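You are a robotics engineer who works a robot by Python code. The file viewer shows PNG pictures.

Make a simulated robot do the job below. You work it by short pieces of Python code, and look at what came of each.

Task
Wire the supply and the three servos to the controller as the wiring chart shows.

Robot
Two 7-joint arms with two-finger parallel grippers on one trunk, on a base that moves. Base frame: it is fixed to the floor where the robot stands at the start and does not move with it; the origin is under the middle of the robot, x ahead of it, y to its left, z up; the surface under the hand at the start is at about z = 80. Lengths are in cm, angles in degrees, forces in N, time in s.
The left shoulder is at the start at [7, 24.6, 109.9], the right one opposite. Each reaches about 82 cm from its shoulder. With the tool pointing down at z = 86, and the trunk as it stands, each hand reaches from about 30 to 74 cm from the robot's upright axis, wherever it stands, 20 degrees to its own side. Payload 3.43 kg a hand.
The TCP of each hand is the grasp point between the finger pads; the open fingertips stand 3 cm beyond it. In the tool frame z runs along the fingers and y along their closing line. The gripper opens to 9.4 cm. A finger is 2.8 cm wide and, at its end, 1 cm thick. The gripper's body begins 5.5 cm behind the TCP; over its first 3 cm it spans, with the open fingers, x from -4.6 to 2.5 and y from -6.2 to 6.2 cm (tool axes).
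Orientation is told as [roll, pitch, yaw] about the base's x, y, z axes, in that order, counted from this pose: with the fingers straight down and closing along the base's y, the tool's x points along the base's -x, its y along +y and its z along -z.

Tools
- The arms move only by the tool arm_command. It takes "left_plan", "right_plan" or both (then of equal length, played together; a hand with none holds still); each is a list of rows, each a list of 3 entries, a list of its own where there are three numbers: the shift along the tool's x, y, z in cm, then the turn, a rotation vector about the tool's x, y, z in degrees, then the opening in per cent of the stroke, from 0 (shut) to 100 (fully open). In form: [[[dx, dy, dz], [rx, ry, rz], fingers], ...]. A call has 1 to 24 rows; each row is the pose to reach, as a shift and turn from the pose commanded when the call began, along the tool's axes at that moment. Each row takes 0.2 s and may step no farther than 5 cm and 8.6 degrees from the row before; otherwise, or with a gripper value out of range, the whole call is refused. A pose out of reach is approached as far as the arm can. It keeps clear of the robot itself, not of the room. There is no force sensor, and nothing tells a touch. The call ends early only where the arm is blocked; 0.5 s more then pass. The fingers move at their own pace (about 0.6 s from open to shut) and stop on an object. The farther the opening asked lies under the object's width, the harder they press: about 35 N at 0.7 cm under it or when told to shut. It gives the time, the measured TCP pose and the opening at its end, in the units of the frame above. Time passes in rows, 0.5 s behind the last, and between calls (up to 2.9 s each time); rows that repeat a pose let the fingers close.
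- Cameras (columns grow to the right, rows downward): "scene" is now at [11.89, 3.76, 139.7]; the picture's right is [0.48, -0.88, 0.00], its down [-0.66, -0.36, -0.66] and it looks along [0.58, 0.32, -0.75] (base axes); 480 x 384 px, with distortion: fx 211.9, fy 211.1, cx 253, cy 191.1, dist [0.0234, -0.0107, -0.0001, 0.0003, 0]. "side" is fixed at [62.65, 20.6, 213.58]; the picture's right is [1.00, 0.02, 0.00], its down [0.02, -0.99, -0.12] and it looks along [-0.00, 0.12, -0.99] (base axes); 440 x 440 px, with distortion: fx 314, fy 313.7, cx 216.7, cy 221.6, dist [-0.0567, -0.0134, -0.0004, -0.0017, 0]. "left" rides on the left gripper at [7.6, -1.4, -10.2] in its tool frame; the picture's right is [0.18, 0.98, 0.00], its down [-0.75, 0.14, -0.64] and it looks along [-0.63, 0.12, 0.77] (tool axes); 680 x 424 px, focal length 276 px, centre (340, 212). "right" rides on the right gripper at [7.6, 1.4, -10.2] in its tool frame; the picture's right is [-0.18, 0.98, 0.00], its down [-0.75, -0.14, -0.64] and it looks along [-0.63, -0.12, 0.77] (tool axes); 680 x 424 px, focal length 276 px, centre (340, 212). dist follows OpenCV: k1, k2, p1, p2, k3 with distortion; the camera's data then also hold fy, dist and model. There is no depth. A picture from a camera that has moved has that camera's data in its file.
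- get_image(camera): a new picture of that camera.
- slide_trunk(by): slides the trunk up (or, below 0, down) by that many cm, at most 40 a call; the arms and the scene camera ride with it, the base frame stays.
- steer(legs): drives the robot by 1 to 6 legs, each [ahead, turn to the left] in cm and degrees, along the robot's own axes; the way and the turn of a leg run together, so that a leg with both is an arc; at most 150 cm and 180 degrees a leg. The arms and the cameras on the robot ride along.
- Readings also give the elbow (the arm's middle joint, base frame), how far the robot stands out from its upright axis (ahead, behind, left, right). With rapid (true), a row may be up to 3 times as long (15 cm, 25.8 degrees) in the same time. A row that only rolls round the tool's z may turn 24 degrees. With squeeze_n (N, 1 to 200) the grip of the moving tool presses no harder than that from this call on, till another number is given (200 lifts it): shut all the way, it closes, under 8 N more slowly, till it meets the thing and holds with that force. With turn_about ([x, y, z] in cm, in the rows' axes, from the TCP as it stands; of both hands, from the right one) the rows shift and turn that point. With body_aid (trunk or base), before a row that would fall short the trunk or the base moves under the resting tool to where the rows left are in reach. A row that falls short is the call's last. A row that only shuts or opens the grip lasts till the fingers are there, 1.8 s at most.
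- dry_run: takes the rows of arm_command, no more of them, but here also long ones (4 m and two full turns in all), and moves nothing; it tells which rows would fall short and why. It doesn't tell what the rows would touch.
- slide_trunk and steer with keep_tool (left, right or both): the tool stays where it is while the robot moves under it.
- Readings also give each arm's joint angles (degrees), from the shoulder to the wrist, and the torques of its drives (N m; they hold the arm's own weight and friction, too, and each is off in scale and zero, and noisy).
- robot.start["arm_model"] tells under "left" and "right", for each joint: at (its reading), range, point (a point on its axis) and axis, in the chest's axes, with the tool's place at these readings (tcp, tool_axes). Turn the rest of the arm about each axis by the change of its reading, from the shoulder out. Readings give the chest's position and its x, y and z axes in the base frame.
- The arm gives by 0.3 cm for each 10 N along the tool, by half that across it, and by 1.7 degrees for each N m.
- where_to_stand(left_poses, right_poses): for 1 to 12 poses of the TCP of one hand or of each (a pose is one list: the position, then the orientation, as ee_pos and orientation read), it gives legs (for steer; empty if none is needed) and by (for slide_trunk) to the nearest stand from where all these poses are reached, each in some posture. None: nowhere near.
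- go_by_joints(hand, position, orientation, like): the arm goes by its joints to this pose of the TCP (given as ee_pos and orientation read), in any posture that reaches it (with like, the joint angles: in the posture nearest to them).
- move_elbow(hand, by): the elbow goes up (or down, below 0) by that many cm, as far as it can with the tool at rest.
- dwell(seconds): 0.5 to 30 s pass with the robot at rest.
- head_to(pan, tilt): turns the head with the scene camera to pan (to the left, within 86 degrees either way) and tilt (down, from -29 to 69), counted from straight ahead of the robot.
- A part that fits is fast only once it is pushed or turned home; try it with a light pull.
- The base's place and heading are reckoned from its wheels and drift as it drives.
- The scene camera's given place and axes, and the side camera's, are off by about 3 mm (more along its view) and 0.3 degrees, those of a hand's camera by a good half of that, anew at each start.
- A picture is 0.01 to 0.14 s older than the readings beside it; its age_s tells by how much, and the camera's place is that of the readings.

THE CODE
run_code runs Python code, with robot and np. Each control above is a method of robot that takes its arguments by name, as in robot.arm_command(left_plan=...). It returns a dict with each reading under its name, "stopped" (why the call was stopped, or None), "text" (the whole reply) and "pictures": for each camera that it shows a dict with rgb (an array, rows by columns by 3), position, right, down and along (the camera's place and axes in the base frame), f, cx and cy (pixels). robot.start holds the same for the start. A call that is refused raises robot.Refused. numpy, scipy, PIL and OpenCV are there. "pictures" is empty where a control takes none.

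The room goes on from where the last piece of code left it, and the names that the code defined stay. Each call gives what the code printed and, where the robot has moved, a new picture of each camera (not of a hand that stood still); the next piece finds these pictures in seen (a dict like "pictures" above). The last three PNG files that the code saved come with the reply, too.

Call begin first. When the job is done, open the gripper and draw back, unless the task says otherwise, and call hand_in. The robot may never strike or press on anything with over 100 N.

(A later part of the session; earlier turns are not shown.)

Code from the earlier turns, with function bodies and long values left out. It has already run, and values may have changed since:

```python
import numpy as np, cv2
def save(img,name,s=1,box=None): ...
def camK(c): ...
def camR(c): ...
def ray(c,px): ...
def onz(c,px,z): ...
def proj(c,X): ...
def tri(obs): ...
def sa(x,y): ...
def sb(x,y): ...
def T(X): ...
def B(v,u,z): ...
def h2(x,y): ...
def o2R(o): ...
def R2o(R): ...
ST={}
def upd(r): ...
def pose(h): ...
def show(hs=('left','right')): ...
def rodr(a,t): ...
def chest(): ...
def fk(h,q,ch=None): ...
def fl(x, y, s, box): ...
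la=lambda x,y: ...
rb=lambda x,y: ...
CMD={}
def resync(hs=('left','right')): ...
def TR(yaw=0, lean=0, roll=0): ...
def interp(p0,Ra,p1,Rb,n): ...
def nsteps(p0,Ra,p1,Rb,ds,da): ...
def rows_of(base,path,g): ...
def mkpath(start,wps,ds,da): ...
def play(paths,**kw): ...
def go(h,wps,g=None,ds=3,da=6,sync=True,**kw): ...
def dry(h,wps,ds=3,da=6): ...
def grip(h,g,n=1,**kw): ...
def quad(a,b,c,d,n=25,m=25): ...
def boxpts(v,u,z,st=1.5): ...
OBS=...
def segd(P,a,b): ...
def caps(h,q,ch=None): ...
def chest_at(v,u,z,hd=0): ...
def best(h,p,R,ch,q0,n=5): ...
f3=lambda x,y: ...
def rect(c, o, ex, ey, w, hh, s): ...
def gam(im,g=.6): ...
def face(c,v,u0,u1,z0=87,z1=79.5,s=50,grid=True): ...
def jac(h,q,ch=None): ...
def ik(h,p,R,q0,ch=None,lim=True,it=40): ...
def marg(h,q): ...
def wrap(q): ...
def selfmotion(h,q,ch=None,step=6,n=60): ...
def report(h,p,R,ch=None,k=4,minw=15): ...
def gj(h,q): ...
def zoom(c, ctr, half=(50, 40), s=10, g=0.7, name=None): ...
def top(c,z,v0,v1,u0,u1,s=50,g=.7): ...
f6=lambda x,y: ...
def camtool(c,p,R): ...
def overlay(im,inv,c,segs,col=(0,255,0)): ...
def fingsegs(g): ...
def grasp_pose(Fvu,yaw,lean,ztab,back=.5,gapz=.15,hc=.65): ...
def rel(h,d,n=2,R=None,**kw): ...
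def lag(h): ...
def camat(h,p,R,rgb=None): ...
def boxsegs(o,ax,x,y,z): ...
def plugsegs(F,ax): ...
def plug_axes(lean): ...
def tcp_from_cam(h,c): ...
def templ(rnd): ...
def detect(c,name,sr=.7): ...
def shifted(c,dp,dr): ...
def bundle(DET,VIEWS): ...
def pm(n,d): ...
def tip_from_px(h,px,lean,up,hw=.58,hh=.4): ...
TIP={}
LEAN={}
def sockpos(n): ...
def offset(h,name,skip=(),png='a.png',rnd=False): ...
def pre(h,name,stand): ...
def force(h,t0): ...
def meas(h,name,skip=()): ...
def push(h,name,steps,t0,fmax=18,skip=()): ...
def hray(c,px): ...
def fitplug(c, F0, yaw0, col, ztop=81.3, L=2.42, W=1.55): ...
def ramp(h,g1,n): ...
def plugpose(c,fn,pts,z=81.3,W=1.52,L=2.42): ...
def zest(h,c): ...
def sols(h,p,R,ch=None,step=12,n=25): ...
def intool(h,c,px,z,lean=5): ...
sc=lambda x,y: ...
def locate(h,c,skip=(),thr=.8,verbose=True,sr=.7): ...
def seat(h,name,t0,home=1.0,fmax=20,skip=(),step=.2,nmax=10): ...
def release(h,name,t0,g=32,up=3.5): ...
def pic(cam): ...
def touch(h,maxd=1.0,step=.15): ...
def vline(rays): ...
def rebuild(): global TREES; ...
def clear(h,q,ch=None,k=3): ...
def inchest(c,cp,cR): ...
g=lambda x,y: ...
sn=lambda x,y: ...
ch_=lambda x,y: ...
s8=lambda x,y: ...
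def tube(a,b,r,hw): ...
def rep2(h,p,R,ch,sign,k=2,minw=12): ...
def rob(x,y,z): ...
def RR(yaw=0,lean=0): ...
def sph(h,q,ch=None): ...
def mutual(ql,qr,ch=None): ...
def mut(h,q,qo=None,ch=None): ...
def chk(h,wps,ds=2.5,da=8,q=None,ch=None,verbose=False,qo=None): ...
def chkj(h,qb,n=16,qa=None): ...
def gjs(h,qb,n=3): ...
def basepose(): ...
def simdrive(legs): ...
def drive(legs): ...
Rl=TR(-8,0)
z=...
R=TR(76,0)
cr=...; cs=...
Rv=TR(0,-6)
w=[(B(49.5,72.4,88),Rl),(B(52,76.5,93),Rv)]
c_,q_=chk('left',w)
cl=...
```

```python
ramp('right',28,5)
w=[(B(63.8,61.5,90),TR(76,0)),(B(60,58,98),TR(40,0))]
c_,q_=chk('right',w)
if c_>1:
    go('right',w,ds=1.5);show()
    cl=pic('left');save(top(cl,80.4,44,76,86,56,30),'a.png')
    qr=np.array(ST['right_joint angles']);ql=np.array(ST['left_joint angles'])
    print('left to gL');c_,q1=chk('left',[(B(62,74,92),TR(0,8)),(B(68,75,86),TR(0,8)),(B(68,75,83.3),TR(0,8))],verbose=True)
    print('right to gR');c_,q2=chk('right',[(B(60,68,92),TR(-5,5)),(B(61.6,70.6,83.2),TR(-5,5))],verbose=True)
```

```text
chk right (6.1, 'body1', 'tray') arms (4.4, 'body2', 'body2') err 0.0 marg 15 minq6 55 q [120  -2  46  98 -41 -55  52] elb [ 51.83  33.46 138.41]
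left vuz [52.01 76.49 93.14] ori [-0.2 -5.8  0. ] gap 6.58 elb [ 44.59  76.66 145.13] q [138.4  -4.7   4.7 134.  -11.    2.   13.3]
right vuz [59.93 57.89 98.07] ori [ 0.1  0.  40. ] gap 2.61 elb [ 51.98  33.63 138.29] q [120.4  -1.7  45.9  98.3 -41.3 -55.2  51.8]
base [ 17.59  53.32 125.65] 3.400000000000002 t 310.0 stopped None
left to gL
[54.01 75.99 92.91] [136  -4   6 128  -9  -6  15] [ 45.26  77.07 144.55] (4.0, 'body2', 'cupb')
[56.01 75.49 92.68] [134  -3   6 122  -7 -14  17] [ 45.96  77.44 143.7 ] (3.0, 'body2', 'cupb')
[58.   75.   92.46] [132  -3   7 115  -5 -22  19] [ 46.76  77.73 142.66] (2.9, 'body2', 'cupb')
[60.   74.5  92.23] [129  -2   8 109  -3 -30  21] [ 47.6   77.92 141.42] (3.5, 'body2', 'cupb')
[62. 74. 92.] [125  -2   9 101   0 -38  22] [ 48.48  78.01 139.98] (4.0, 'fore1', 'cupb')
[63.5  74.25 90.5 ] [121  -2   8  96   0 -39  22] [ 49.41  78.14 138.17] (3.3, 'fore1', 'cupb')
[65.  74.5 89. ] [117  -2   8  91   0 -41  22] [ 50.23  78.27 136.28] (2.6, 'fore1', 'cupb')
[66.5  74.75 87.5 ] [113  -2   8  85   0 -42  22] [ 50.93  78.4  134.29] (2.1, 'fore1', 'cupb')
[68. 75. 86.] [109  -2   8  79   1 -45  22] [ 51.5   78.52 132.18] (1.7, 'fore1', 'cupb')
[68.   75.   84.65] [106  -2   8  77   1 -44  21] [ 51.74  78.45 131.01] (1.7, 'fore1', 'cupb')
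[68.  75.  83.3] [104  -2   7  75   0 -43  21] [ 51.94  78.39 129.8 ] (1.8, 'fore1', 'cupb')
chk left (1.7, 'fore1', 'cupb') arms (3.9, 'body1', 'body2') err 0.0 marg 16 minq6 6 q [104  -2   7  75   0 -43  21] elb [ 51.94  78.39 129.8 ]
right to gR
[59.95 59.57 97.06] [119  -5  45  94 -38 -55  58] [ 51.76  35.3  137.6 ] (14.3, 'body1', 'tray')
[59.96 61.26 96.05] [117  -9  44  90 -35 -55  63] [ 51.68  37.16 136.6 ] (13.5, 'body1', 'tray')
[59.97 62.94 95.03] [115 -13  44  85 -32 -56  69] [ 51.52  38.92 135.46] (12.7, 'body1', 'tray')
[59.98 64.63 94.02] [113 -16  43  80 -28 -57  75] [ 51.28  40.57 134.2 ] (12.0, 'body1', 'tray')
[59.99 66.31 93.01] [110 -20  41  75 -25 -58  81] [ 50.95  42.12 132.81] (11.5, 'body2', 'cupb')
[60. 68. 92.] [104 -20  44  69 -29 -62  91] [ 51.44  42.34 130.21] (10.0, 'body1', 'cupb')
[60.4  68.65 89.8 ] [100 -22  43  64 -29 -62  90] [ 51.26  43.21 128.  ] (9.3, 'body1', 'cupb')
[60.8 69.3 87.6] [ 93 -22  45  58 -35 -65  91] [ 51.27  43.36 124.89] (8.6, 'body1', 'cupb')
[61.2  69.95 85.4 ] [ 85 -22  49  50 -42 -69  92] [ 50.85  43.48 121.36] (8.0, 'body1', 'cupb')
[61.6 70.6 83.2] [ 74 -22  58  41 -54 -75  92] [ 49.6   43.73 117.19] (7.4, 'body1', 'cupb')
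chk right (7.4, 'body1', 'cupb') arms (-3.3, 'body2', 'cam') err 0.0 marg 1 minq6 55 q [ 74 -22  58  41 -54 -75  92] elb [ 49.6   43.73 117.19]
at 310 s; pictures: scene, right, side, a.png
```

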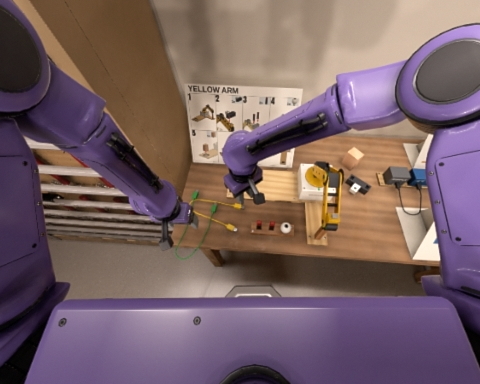

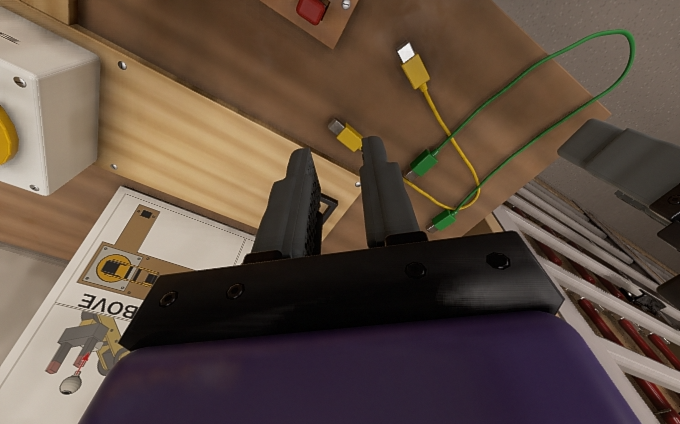

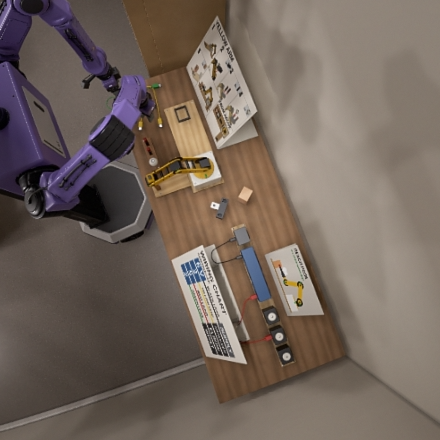

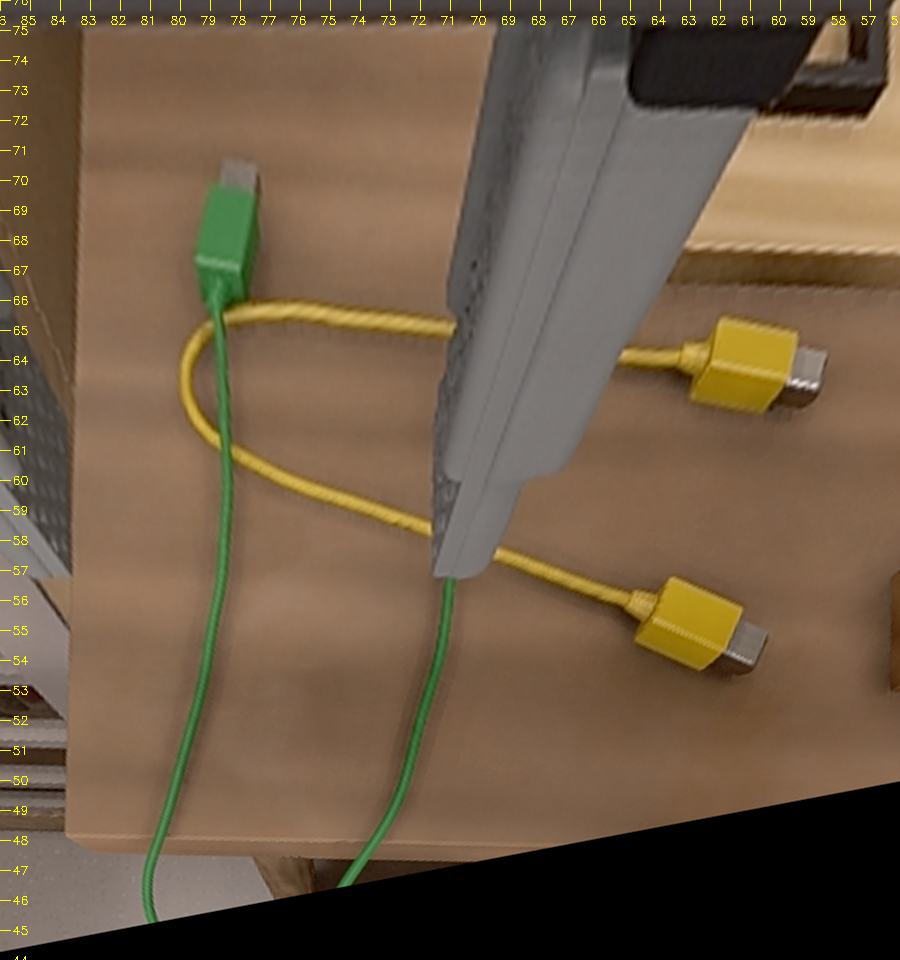

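```python
print({k:(np.round(np.min([T(x) for x in v],0),1),np.round(np.max([T(x) for x in v],0),1)) for k,v in OBS.items() if k=='cupb'})
```

```text
{'cupb': (array([61., 85., 80.]), array([103., 125., 180.]))}
at 310 s; pictures: none, as the robot has not moved
```

```python
qr=np.array(ST['right_joint angles']);ql=np.array(ST['left_joint angles'])
def trial(v,u,hd,hdl):
    print('--- base',v,u,'hd right',hd,'hd left',hdl)
    ch=chest_at(v,u,125.5,hdl)
    qL,_=ik('left',B(50,72,100),TR(0,0),ql,ch);qR,_=ik('right',B(55,50,105),TR(0,0),qr,ch)
    c,q1=chk('left',[(B(62,73,92),TR(-3,8)),(B(68,75,86),TR(-3,8)),(B(68,75,83.3),TR(-3,8))],q=qL,ch=ch,qo=qR)
    ch=chest_at(v,u,125.5,hd)
    qL,e=ik('left',B(44,82,102),TR(0,0),ql,ch);print(' left park',e,np.round(qL),clear('left',qL,ch,1))
    c,q2=chk('right',[(B(60,68,92),TR(-5,5)),(B(61.6,70.6,83.2),TR(-5,5))],q=qR,ch=ch,qo=qL)
for a in[(25,55,8,0),(25,53,10,-5),(25,52,12,-10),(22,53.5,12,-5),(28,52,8,-10)]:trial(*a)
```

```text
--- base 25 55 hd right 8 hd left 0
chk left (3.0, 'body1', 'cupb') arms (7.1, 'wrist', 'body2') err 0.0 marg 1 minq6 26 q [112 -16  -4  98  35 -28 -10] elb [ 58.92  72.01 133.46]
 left park 11.78166485880532 [151. -18.  -3. 134.  44. -39. -25.] [(-2.2, 'wrist', 'cupb')]
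chk right (7.4, 'body1', 'cupb') arms (1.9, 'body2', 'wrist') err 0.0 marg 1 minq6 39 q [ 97 -22  38  75 -40 -48  99] elb [ 59.68  47.51 126.38]
--- base 25 53 hd right 10 hd left -5
chk left (3.0, 'body1', 'cupb') arms (7.1, 'fore', 'wrist') err 0.0 marg 2 minq6 24 q [113 -10  -9 103  44 -25 -23] elb [ 61.05  69.81 133.9 ]
 left park 10.81473535049239 [149. -22.  -9. 134.  55. -43. -37.] [(-1.2, 'wrist', 'cupb')]
chk right (7.4, 'body1', 'cupb') arms (3.3, 'body2', 'wrist') err 0.0 marg 2 minq6 42 q [ 95 -21  40  72 -42 -51 102] elb [ 60.13  46.46 125.4 ]
--- base 25 52 hd right 12 hd left -10
chk left (3.0, 'body1', 'cupb') arms (6.9, 'fore1', 'wrist') err 0.0 marg 5 minq6 21 q [113  -5 -12 108  52 -23 -34] elb [ 63.12  68.38 134.2 ]
 left park 9.926099735685568 [150. -21.  -9. 134.  53. -42. -39.] [(-0.1, 'wrist', 'cupb')]
chk right (7.4, 'body1', 'cupb') arms (4.0, 'body2', 'wrist') err 0.0 marg 1 minq6 43 q [ 96 -22  37  72 -37 -48 100] elb [ 59.96  47.17 126.09]
--- base 22 53.5 hd right 12 hd left -5
chk left (3.0, 'body1', 'cupb') arms (7.4, 'fore', 'wrist') err 0.0 marg 2 minq6 29 q [111 -12 -11  97  44 -31 -18] elb [ 58.16  69.61 132.85]
 left park 7.738147470744752 [154. -21.  -2. 134.  48. -38. -31.] [(2.3, 'wrist', 'cupb')]
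chk right (7.4, 'body1', 'cupb') arms (4.2, 'body2', 'wrist') err 0.0 marg 1 minq6 44 q [ 98 -22  32  70 -30 -47  92] elb [ 57.21  48.32 126.64]
--- base 28 52 hd right 8 hd left -10
chk left (3.0, 'body1', 'cupb') arms (6.9, 'fore1', 'wrist') err 0.0 marg 5 minq6 14 q [115  -2 -10 114  51 -16 -39] elb [ 66.17  69.94 135.03]
 left park 13.619591666207027 [147.  -6. -14. 134.  35. -37. -33.] [(-3.4, 'wrist', 'cupb')]
chk right (7.4, 'body1', 'cupb') arms (4.4, 'body2', 'wrist') err 0.0 marg 2 minq6 41 q [ 90 -21  47  72 -52 -57 111] elb [ 62.64  44.45 123.36]
at 310 s; pictures: none, as the robot has not moved
```

```python
def trial(v,u,hd,park):
    print('--- base',v,u,'hd',hd)
    ch=chest_at(v,u,125.5,hd)
    qL,e=ik('left',B(*park),TR(15,0),ql,ch);print(' left park',round(e,2),np.round(qL),clear('left',qL,ch,1))
    c,q2=chk('right',[(B(60,68,92),TR(-5,5)),(B(61.6,70.6,83.2),TR(-5,5))],q=qr,ch=ch,qo=qL)
for a in[(22,54,15,(44,102,96)),(24,54,15,(44,104,96)),(24,54,20,(44,104,96)),(20,53.6,20,(44,100,96)),(22,54,25,(42,104,96))]:trial(*a)
c_,qp=chk('left',[(B(49,80,95),TR(0,0)),(B(46,92,96),TR(10,0)),(B(42,103,96),TR(15,0))],verbose=False)
```

```text
--- base 22 54 hd 15
 left park 0.0 [150.  25. -24. 128. -25. -19.  -0.] [(10.7, 'body2', 'cupb')]
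chk right (7.4, 'body1', 'cupb') arms (22.8, 'body2', 'cam') err 0.0 marg 3 minq6 41 q [101 -20  30  75 -28 -42  91] elb [ 58.    49.81 128.08]
--- base 24 54 hd 15
 left park 0.0 [153.  28. -29. 128. -26. -19.  -5.] [(10.7, 'body2', 'cupb')]
chk right (7.4, 'body1', 'cupb') arms (24.7, 'body2', 'cam') err 0.0 marg 1 minq6 39 q [103 -22  30  79 -29 -39  93] elb [ 59.35  50.5  128.84]
--- base 24 54 hd 20
 left park 0.0 [148.  26. -20. 125. -25. -22.  -1.] [(10.7, 'body2', 'cupb')]
chk right (7.1, 'body2', 'cupb') arms (23.2, 'body2', 'body2') err 0.0 marg 5 minq6 35 q [105 -18  28  85 -30 -35  94] elb [ 60.73  52.04 130.09]
--- base 20 53.6 hd 20
 left park 0.0 [144.  19. -12. 124. -20. -22.   3.] [(10.7, 'body2', 'cupb')]
chk right (7.4, 'body1', 'cupb') arms (18.4, 'body2', 'body2') err 0.0 marg 9 minq6 40 q [102 -14  28  77 -28 -41  90] elb [ 58.06  50.32 128.49]
--- base 22 54 hd 25
 left park 0.0 [144.  23. -13. 121. -23. -24.  -0.] [(12.7, 'body2', 'cupb')]
chk right (5.1, 'body2', 'cupb') arms (19.9, 'body2', 'body2') err 0.0 marg 11 minq6 33 q [106 -12  25  87 -30 -33  94] elb [ 60.8   52.9  130.64]
chk left (6.1, 'body2', 'cupb') arms (7.8, 'body2', 'body2') err 0.0 marg 5 minq6 2 q [159  33 -43 128 -24 -18  -8] elb [ 32.28  96.35 146.45]
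at 310 s; pictures: none, as the robot has not moved
```

```python
ch=chest_at(17.6,53.3,125.6,22.4)
c,q2=chk('right',[(B(60,68,92),TR(-5,5)),(B(61.6,70.6,83.2),TR(-5,5))],q=qr,ch=ch,qo=ql)
if c>3:
    drive([[0,19]]);show()
    w=[(B(59,70,90),TR(-5,5))]
    c,q2=chk('right',w)
    if c>3:
        go('right',w,g=34,ds=1.5,da=5);cr=pic('right');show(['right'])
        save(top(cr,81.3,54,72,82,60,45),'a.png')
```

```text
chk right (7.4, 'body1', 'cupb') arms (6.8, 'body2', 'body2') err 0.0 marg 12 minq6 42 q [100 -11  28  75 -27 -43  88] elb [ 57.01  50.09 128.08]
drive (6.7, 'body2', 'cupb', 'left') base 17.4 end [17.6 53.3 22.4]
base [17.85 53.38 22.5 ] None
left vuz [42.34 86.46 93.14] ori [-0.2 -5.9 19.1] gap 6.58 elb [ 35.38  84.3  145.32] q [138.4  -4.7   4.7 134.  -11.    2.   13.2]
right vuz [56.02 71.52 97.96] ori [ 0.   0.1 59.2] gap 2.61 elb [ 56.39  45.74 138.64] q [120.3  -1.7  45.9  98.3 -41.2 -55.3  51.7]
base [ 17.85  53.38 125.68] 22.5 t 311.7 stopped None
chk right (6.8, 'body2', 'cupb') arms (6.4, 'body2', 'body2') err 0.0 marg 14 minq6 42 q [114  -9  31  89 -26 -42  92] elb [ 56.11  48.99 134.83]
right vuz [58.91 69.92 89.89] ori [ 0.   5.1 -5.2] gap 3.22 elb [ 56.14  48.99 134.53] q [113.9  -9.2  31.   89.2 -25.9 -42.   92.4]
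base [ 17.85  53.38 125.65] 22.4 t 314.7 stopped None
at 315 s; pictures: scene, right, left, side, a.png
```

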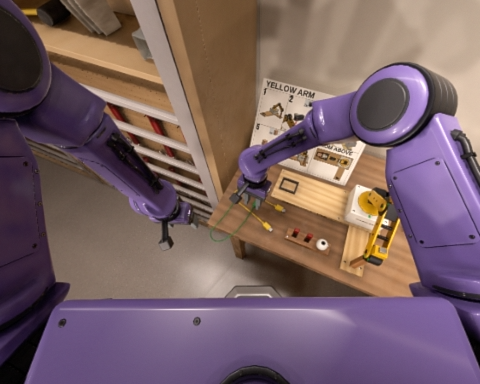

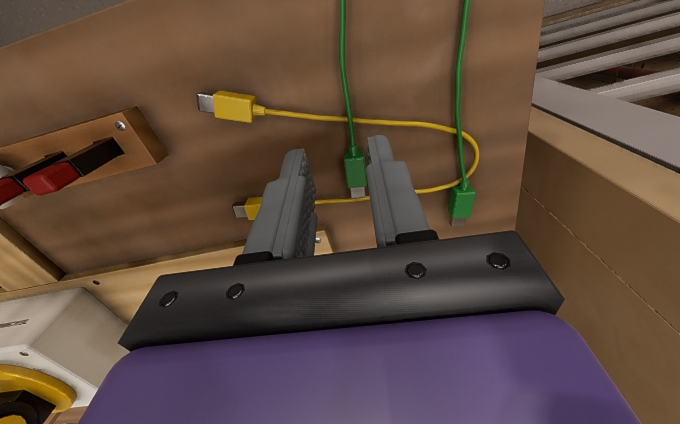

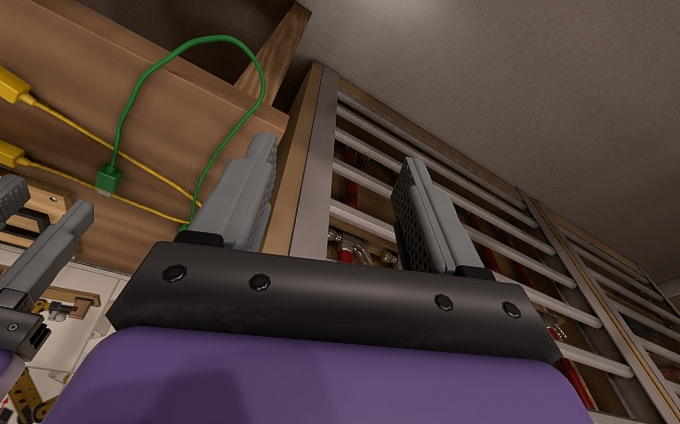

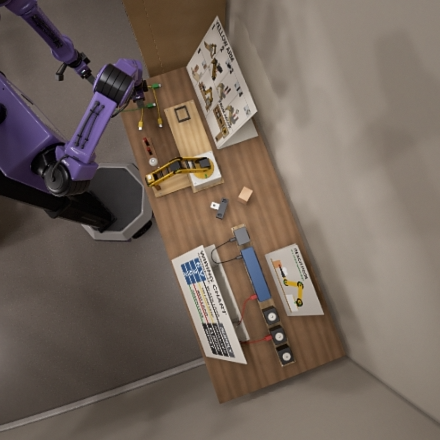

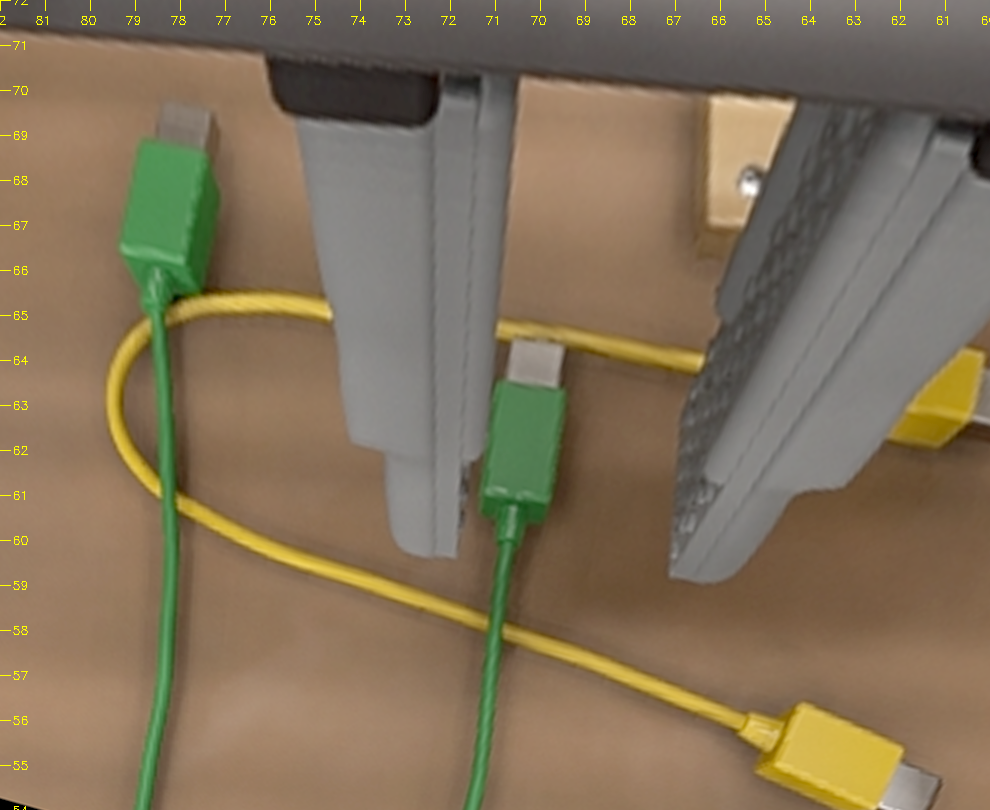

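```python
p,R=grasp_pose((63.5,70.17),-8,5,80,back=.5,gapz=.17);print(T(p))
w=[(p+[0,0,2.2],R)]
c,q2=chk('right',w+[(p,R)])
if c>3:
    go('right',w,ds=1.2);cr=pic('right');show(['right']);print(zest('right',cr))
    im,f,inv=zoom(cr,(340,195),(60,50),10,name='a.png')
    save(fitplug(cr,(63.5,70.17),-8,(255,0,0)),'b.png')
```

```text
[61.84 70.4  83.28]
chk right (7.6, 'body1', 'cupb') arms (7.8, 'body2', 'cam') err 0.0 marg 12 minq6 42 q [101 -11  27  75 -27 -42  90] elb [ 57.04  49.95 128.22]
right vuz [61.95 70.42 85.58] ori [ 0.1  4.9 -7.7] gap 3.22 elb [ 56.93  49.46 130.29] q [104.4 -10.1  27.8  78.  -25.  -42.9  90. ]
base [ 17.85  53.38 125.63] 22.4 t 316.3 stopped None
[85.58 85.48 85.46]
at 316 s; pictures: scene, right, side, a.png, b.png
```

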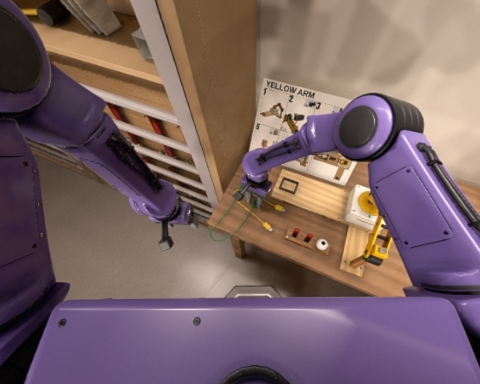

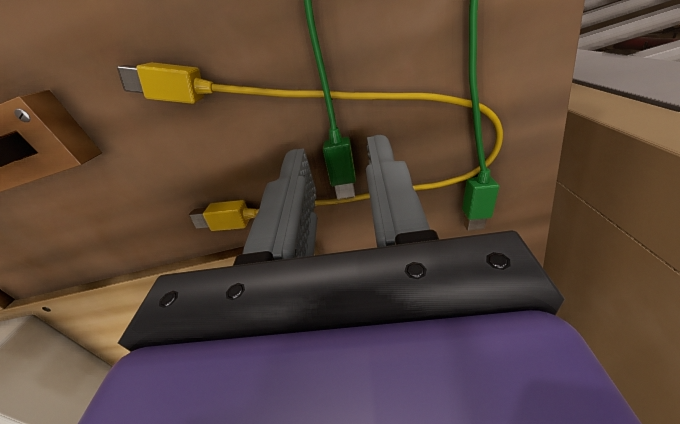

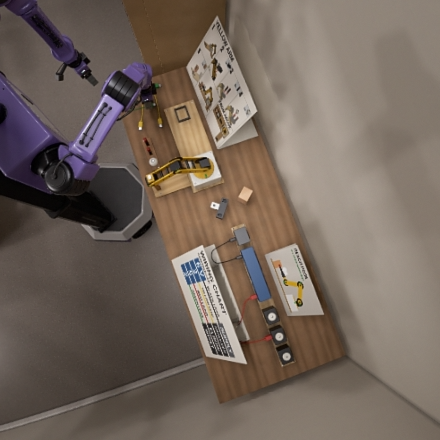

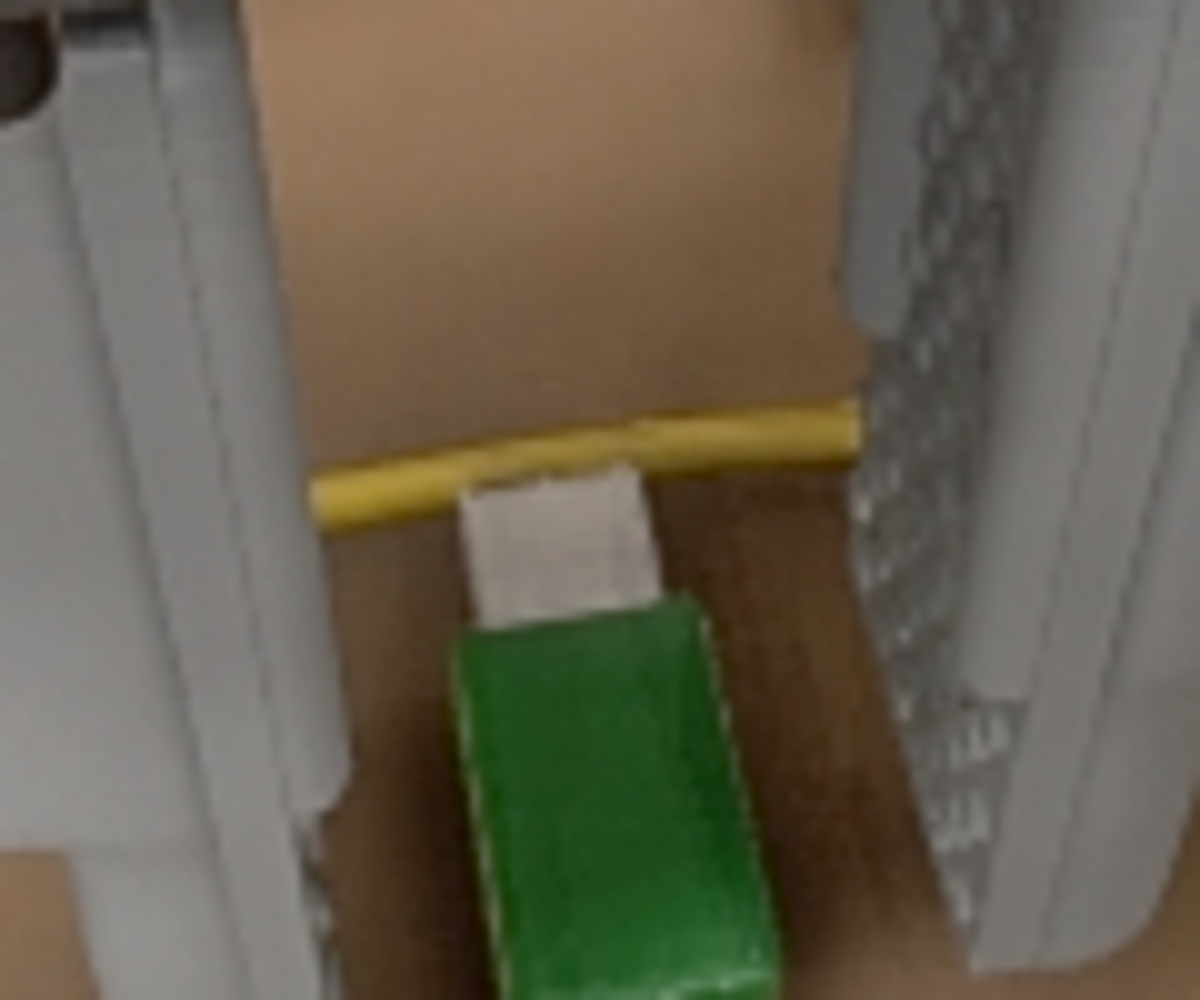

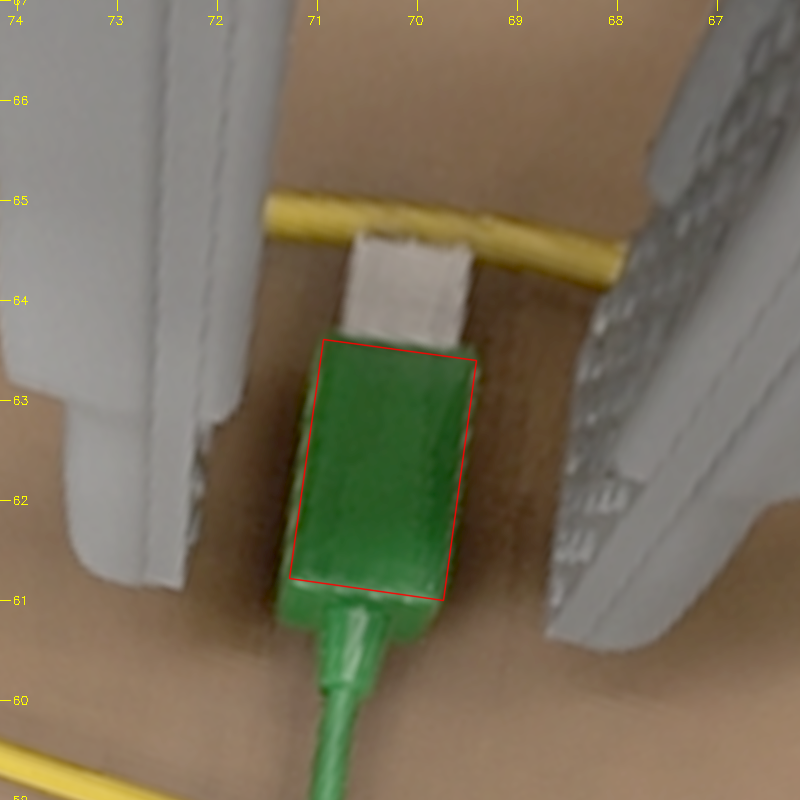

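```python
p,R=grasp_pose((63.56,70.19),-8,5,80,back=.5,gapz=.17)
go('right',[(p+[0,0,.5],R)],ds=.7,sync=False)
cr=pic('right');z=zest('right',cr);print(z,T(pose('right')[0]),T(p))
pc=tcp_from_cam('right',cr)[0];d=p-pc;d[2]=83.22-z[1];print(T(d))
rel('right',T(d),n=2);cr=pic('right');print(zest('right',cr),T(tcp_from_cam('right',cr)[0]))
zoom(cr,(340,185),(60,50),10,name='a.png')
ramp('right',14,6);grip('right',0,2)
cr=pic('right');print(zest('right',cr));show(['right']);im,f,inv=zoom(cr,(340,185),(60,50),10,name='b.png')
print(TIP,LEAN)
```

```text
[83.95 83.71 83.85] [62.02 70.64 83.95] [61.9  70.42 83.28]
[-0.03 -0.22 -0.49]
[83.48 83.38 83.41] [61.95 70.33 83.38]
[83.44 83.34 83.35]
right vuz [61.97 70.31 83.44] ori [ 0.   5.  -7.7] gap 1.52 elb [ 56.95  50.28 128.34] q [100.9 -11.   26.5  75.  -25.4 -41.8  89. ]
base [ 17.85  53.38 125.63] 22.4 t 320.3 stopped None
{'right': array([ 2.78, -0.02, -2.58]), 'left': array([ 2.68,  0.  , -2.6 ])} {'right': 5, 'left': 8}
at 320 s; pictures: scene, right, side, a.png, b.png
```

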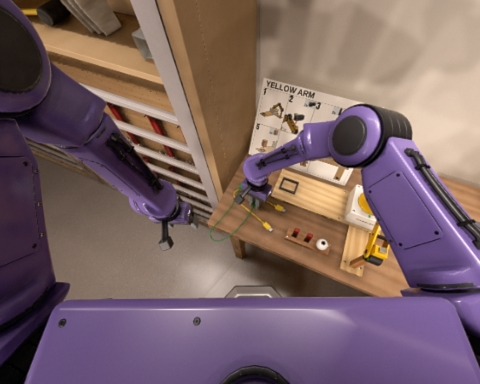

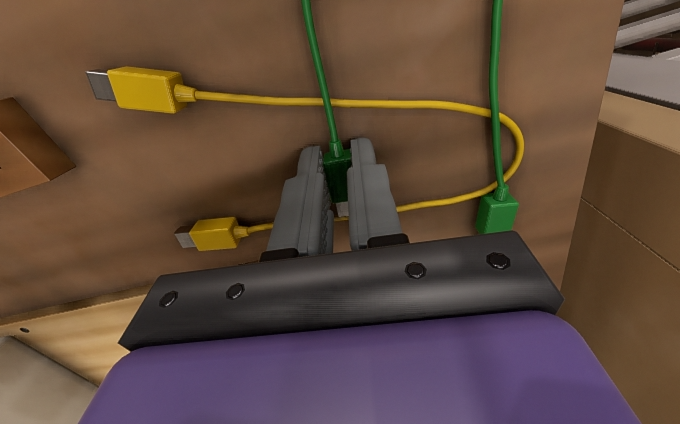

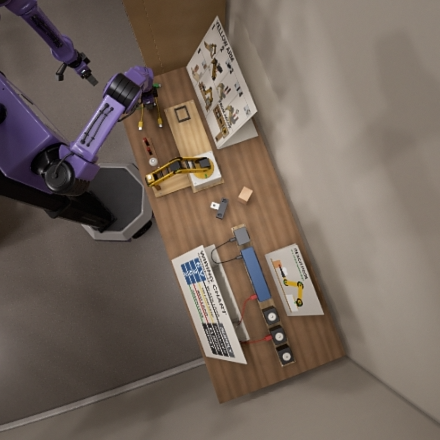

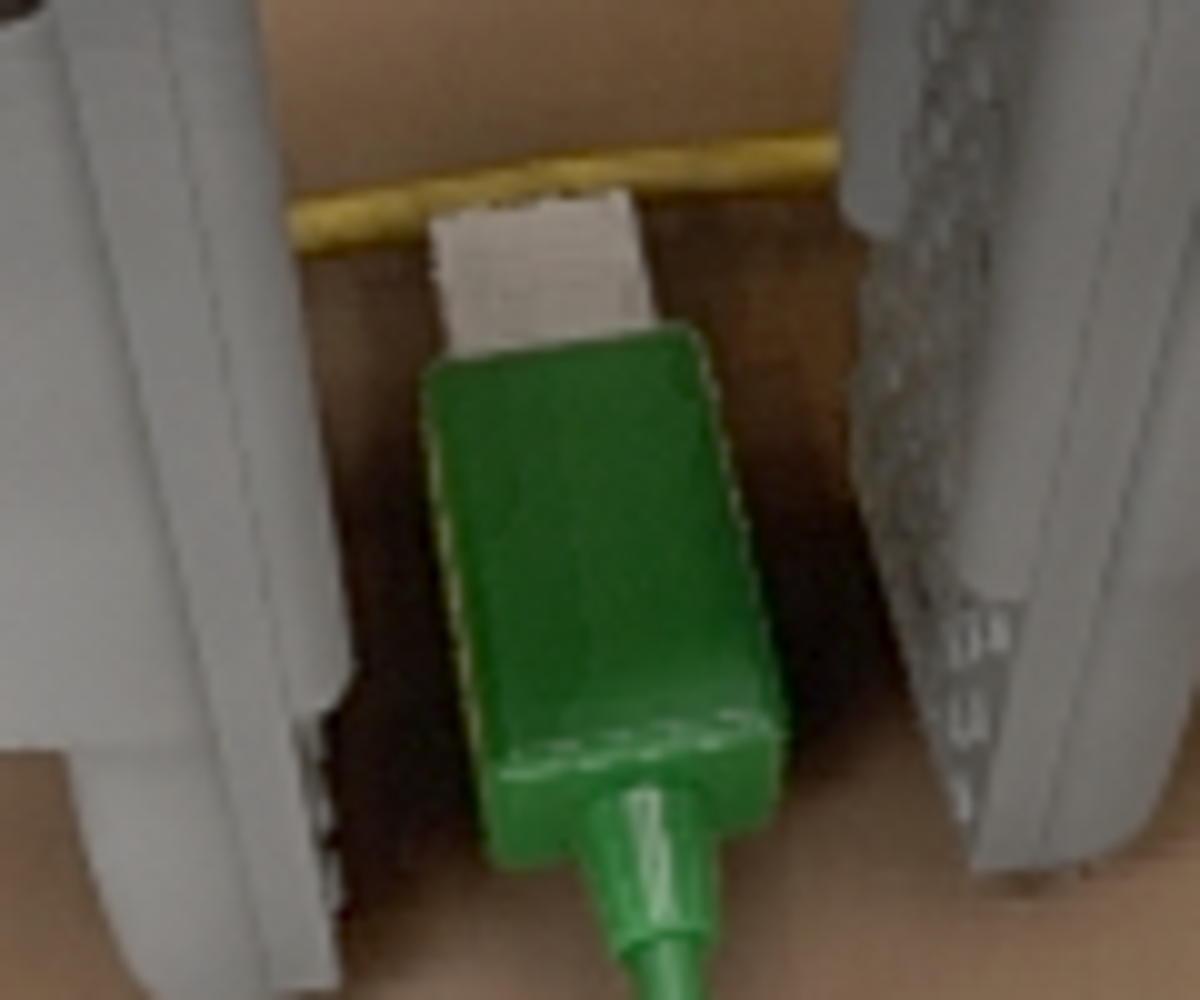

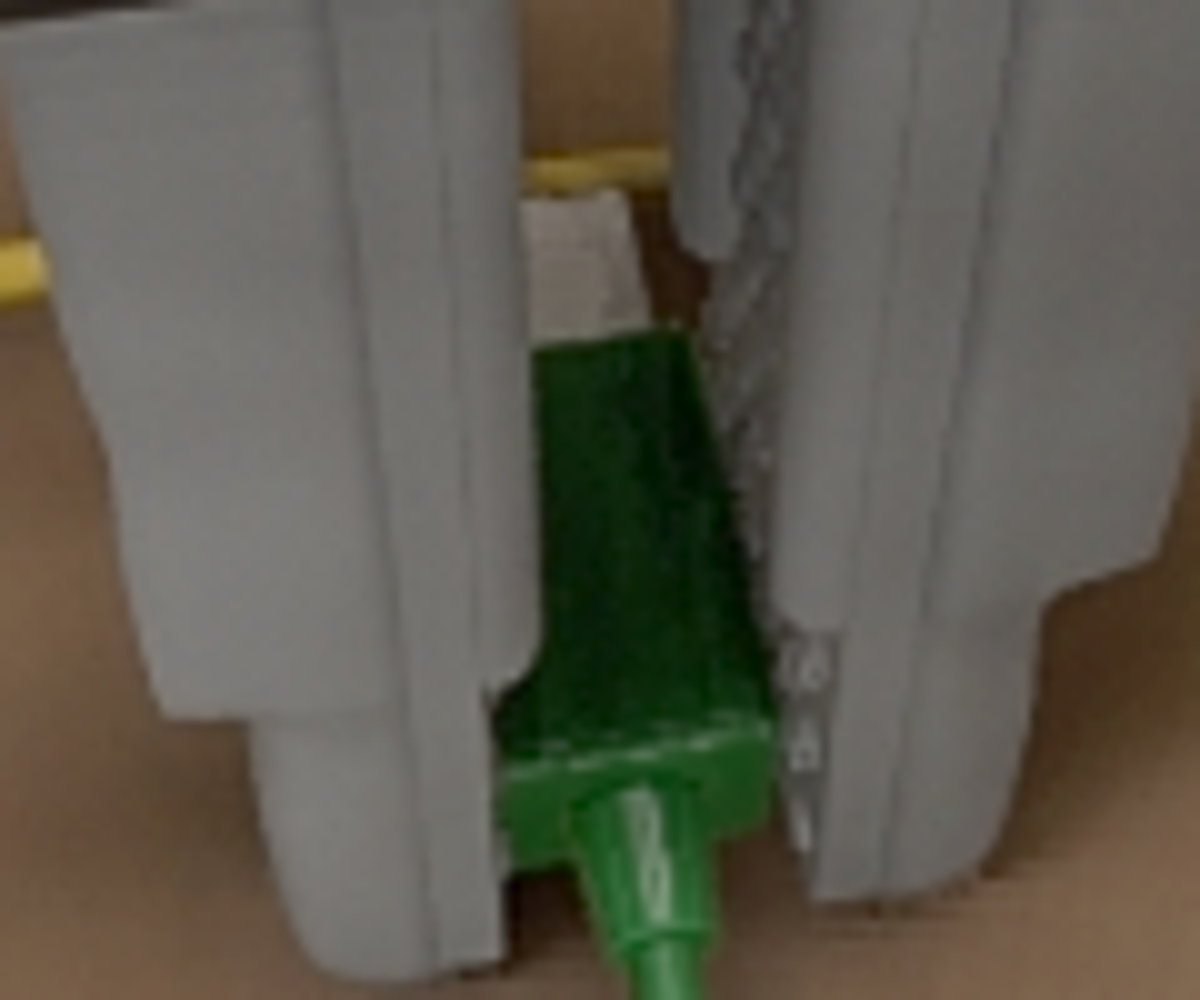

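```python
ramp('right',24,3)
touch('right',.6,.1);cr=pic('right');im,f,inv=zoom(cr,(340,185),(60,50),10,name='a.png')
```

```text
cmd 83.19 [83.34 83.15 83.21] 0.04 Fz -2.2
cmd 83.09 [83.01 83.15 83.08] -0.01 Fz -1.4
cmd 82.99 [83.   83.14 83.08] 0.08 Fz 1.3
cmd 82.89 [82.97 83.11 83.05] 0.15 Fz -3.7
cmd 82.79 [82.97 82.98 83.07] 0.21 Fz -5.5
at 324 s; pictures: scene, right, side, a.png
```

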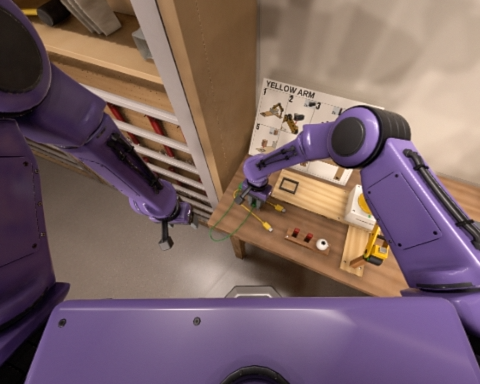

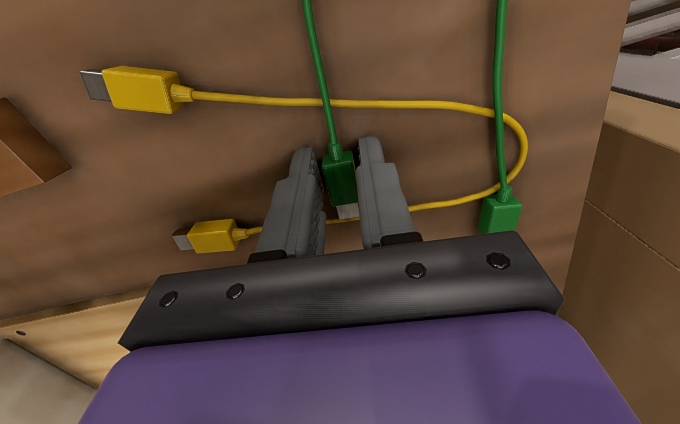

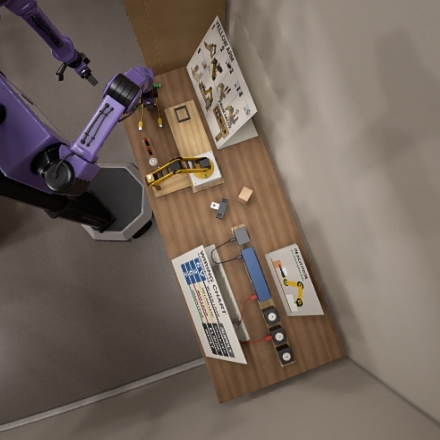

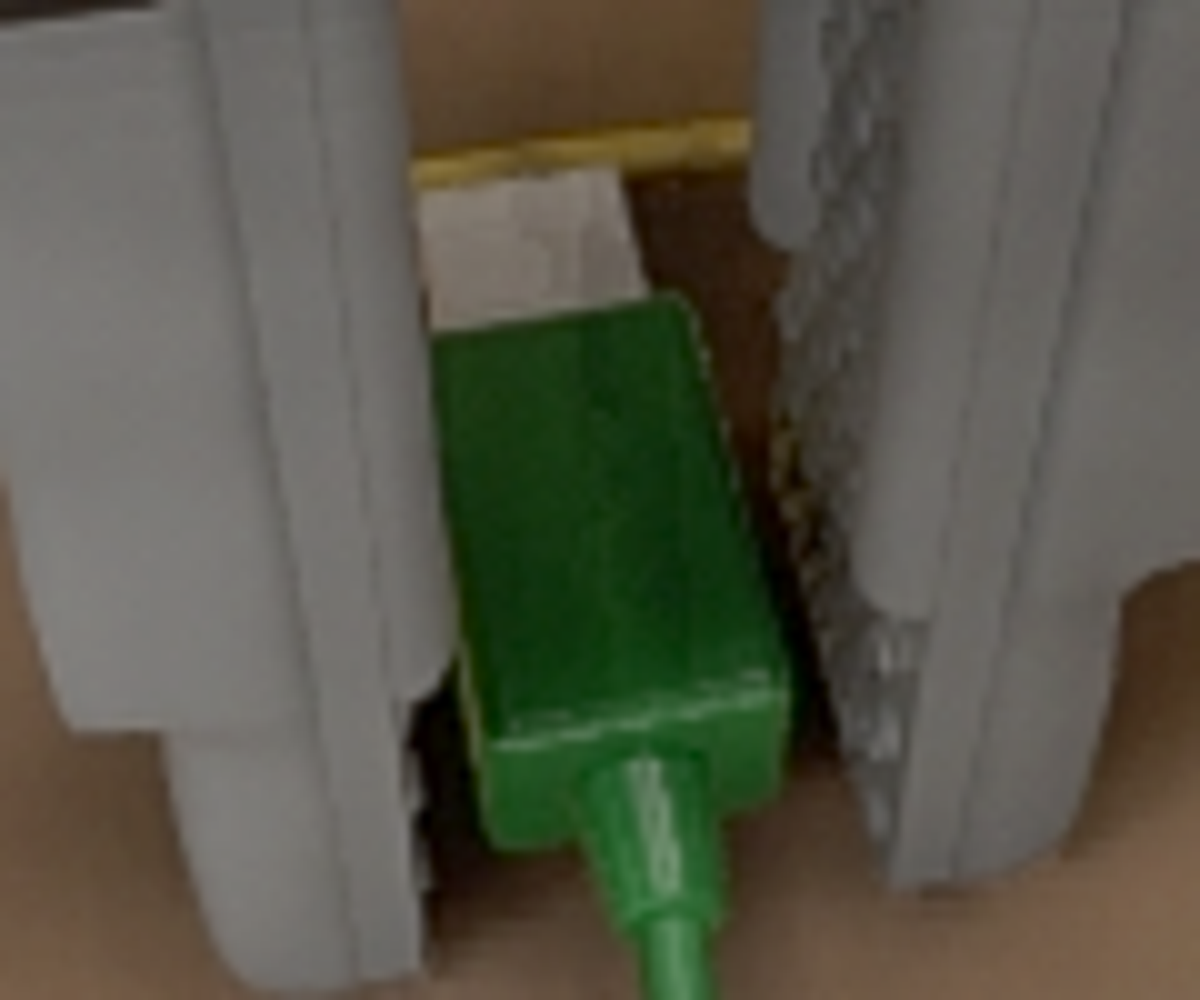

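```python
print(tip_from_px('right',f(615,165),5,-2.0))
rel('right',(0,0,.3),n=1);rel('right',(-.2,.03,.08),n=1)
cr=pic('right');print(zest('right',cr),CMD['right'][0][2])
ramp('right',14,4);grip('right',0,2)
cr=pic('right');print(zest('right',cr));show(['right']);im,f,inv=zoom(cr,(340,185),(60,50),10,name='b.png')
```

```text
[ 2.6  -0.02 -2.4 ]
[83.33 83.08 83.22] 83.17068555237444
[83.28 83.15 83.24]
right vuz [61.8  70.32 83.28] ori [ 0.   5.  -7.7] gap 1.51 elb [ 56.73  50.32 128.72] q [101.  -11.3  26.2  75.3 -25.3 -41.4  89.1]
base [ 17.85  53.38 125.63] 22.4 t 326.2 stopped None
at 326 s; pictures: scene, right, side, b.png
```

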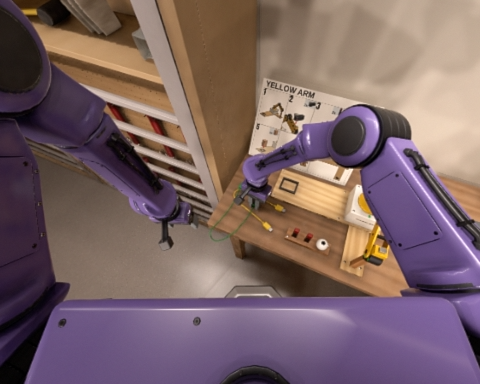

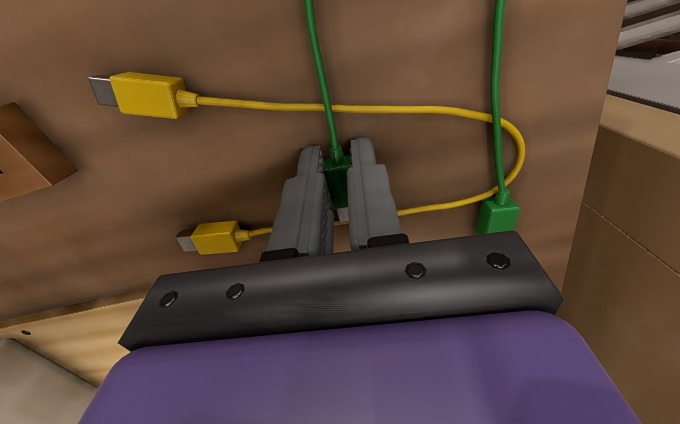

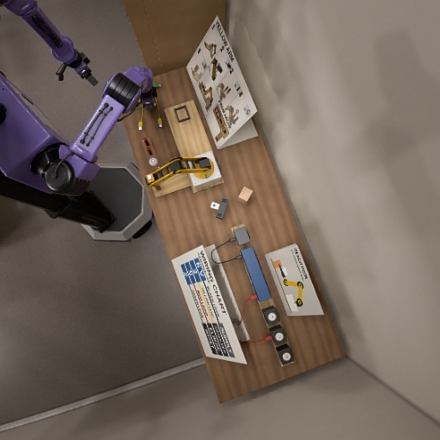

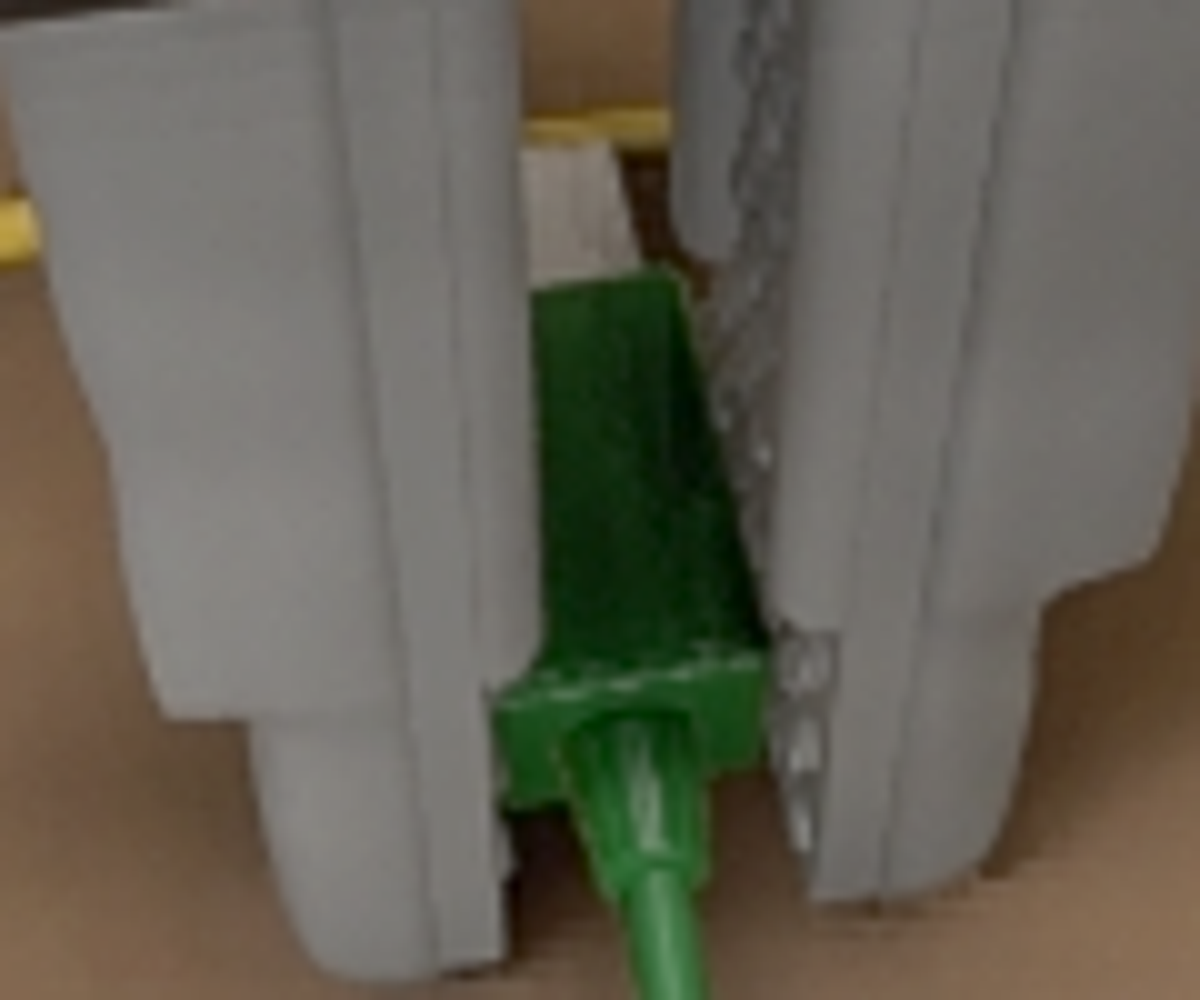

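```python
TIP['right']=tip_from_px('right',f(611,140),5,-2.16);LEAN['right']=5;print(TIP)
R=TR(-8,5)
go('right',[(B(61.3,70.3,85),R),(B(60,69,89),R)],ds=1.0)
cr=pic('right');im,f,inv=zoom(cr,(340,185),(60,50),10,name='b.png')
qr=np.array(ST['right_joint angles']);ql=np.array(ST['left_joint angles'])
for hd in(0,-8):
  for H in[(57,61,91),(56,59,92)]:
    ch=chest_at(17.85,53.4,125.5,hd);print('hd',hd,H)
    qR,e=ik('right',B(*H),TR(-8,5),qr,ch);print(e,np.round(qR),clear('right',qR,ch,1))
    qL,e=ik('left',B(53,77,95),TR(0,0),ql,ch);print(e,np.round(qL))
    c,q1=chk('left',[(B(62,75,92),TR(-3,8)),(B(67.5,75,86),TR(-3,8)),(B(67.5,75,83.3),TR(-3,8))],q=qL,ch=ch,qo=qR)
```

```text
{'right': array([ 2.9 , -0.06, -2.56]), 'left': array([ 2.68,  0.  , -2.6 ])}
hd 0 (57, 61, 91)
0.00010378937371234955 [115. -19.  39.  88. -27. -46.  88.] [(7.7, 'body1', 'tray')]
0.0035389255578634313 [142.   1.   2. 133.  -9. -10.  15.]
chk left (1.7, 'fore1', 'cupb') arms (0.6, 'body1', 'body2') err 0.0 marg 17 minq6 16 q [107   1   6  82  -2 -39  19] elb [ 53.41  78.32 131.02]
hd 0 (56, 59, 92)
9.792406902916935e-05 [119. -16.  39.  95. -28. -44.  88.] [(8.5, 'body2', 'tray')]
0.0035389255578634313 [142.   1.   2. 133.  -9. -10.  15.]
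chk left (1.7, 'fore1', 'cupb') arms (2.7, 'body1', 'body2') err 0.0 marg 17 minq6 16 q [107   1   6  82  -2 -39  19] elb [ 53.41  78.32 131.02]
hd -8 (57, 61, 91)
3.624018651130249e-05 [103. -18.  50.  79. -41. -61.  96.] [(7.7, 'body1', 'tray')]
0.00020158454413377578 [144.   6.  -7. 140. -11.  -5.  13.]
chk left (0.8, 'elbow', 'cupb') arms (0.6, 'body1', 'body2') err 0.0 marg 10 minq6 11 q [110  10   2  91  -4 -32  17] elb [ 56.4   77.65 132.63]
hd -8 (56, 59, 92)
0.0009756481146613292 [115. -22.  42.  86. -27. -50.  86.] [(8.5, 'body2', 'tray')]
0.00020158454413377578 [144.   6.  -7. 140. -11.  -5.  13.]
chk left (0.8, 'elbow', 'cupb') arms (2.7, 'body1', 'body2') err 0.0 marg 10 minq6 11 q [110  10   2  91  -4 -32  17] elb [ 56.4   77.65 132.63]
at 328 s; pictures: scene, right, side, b.png
```

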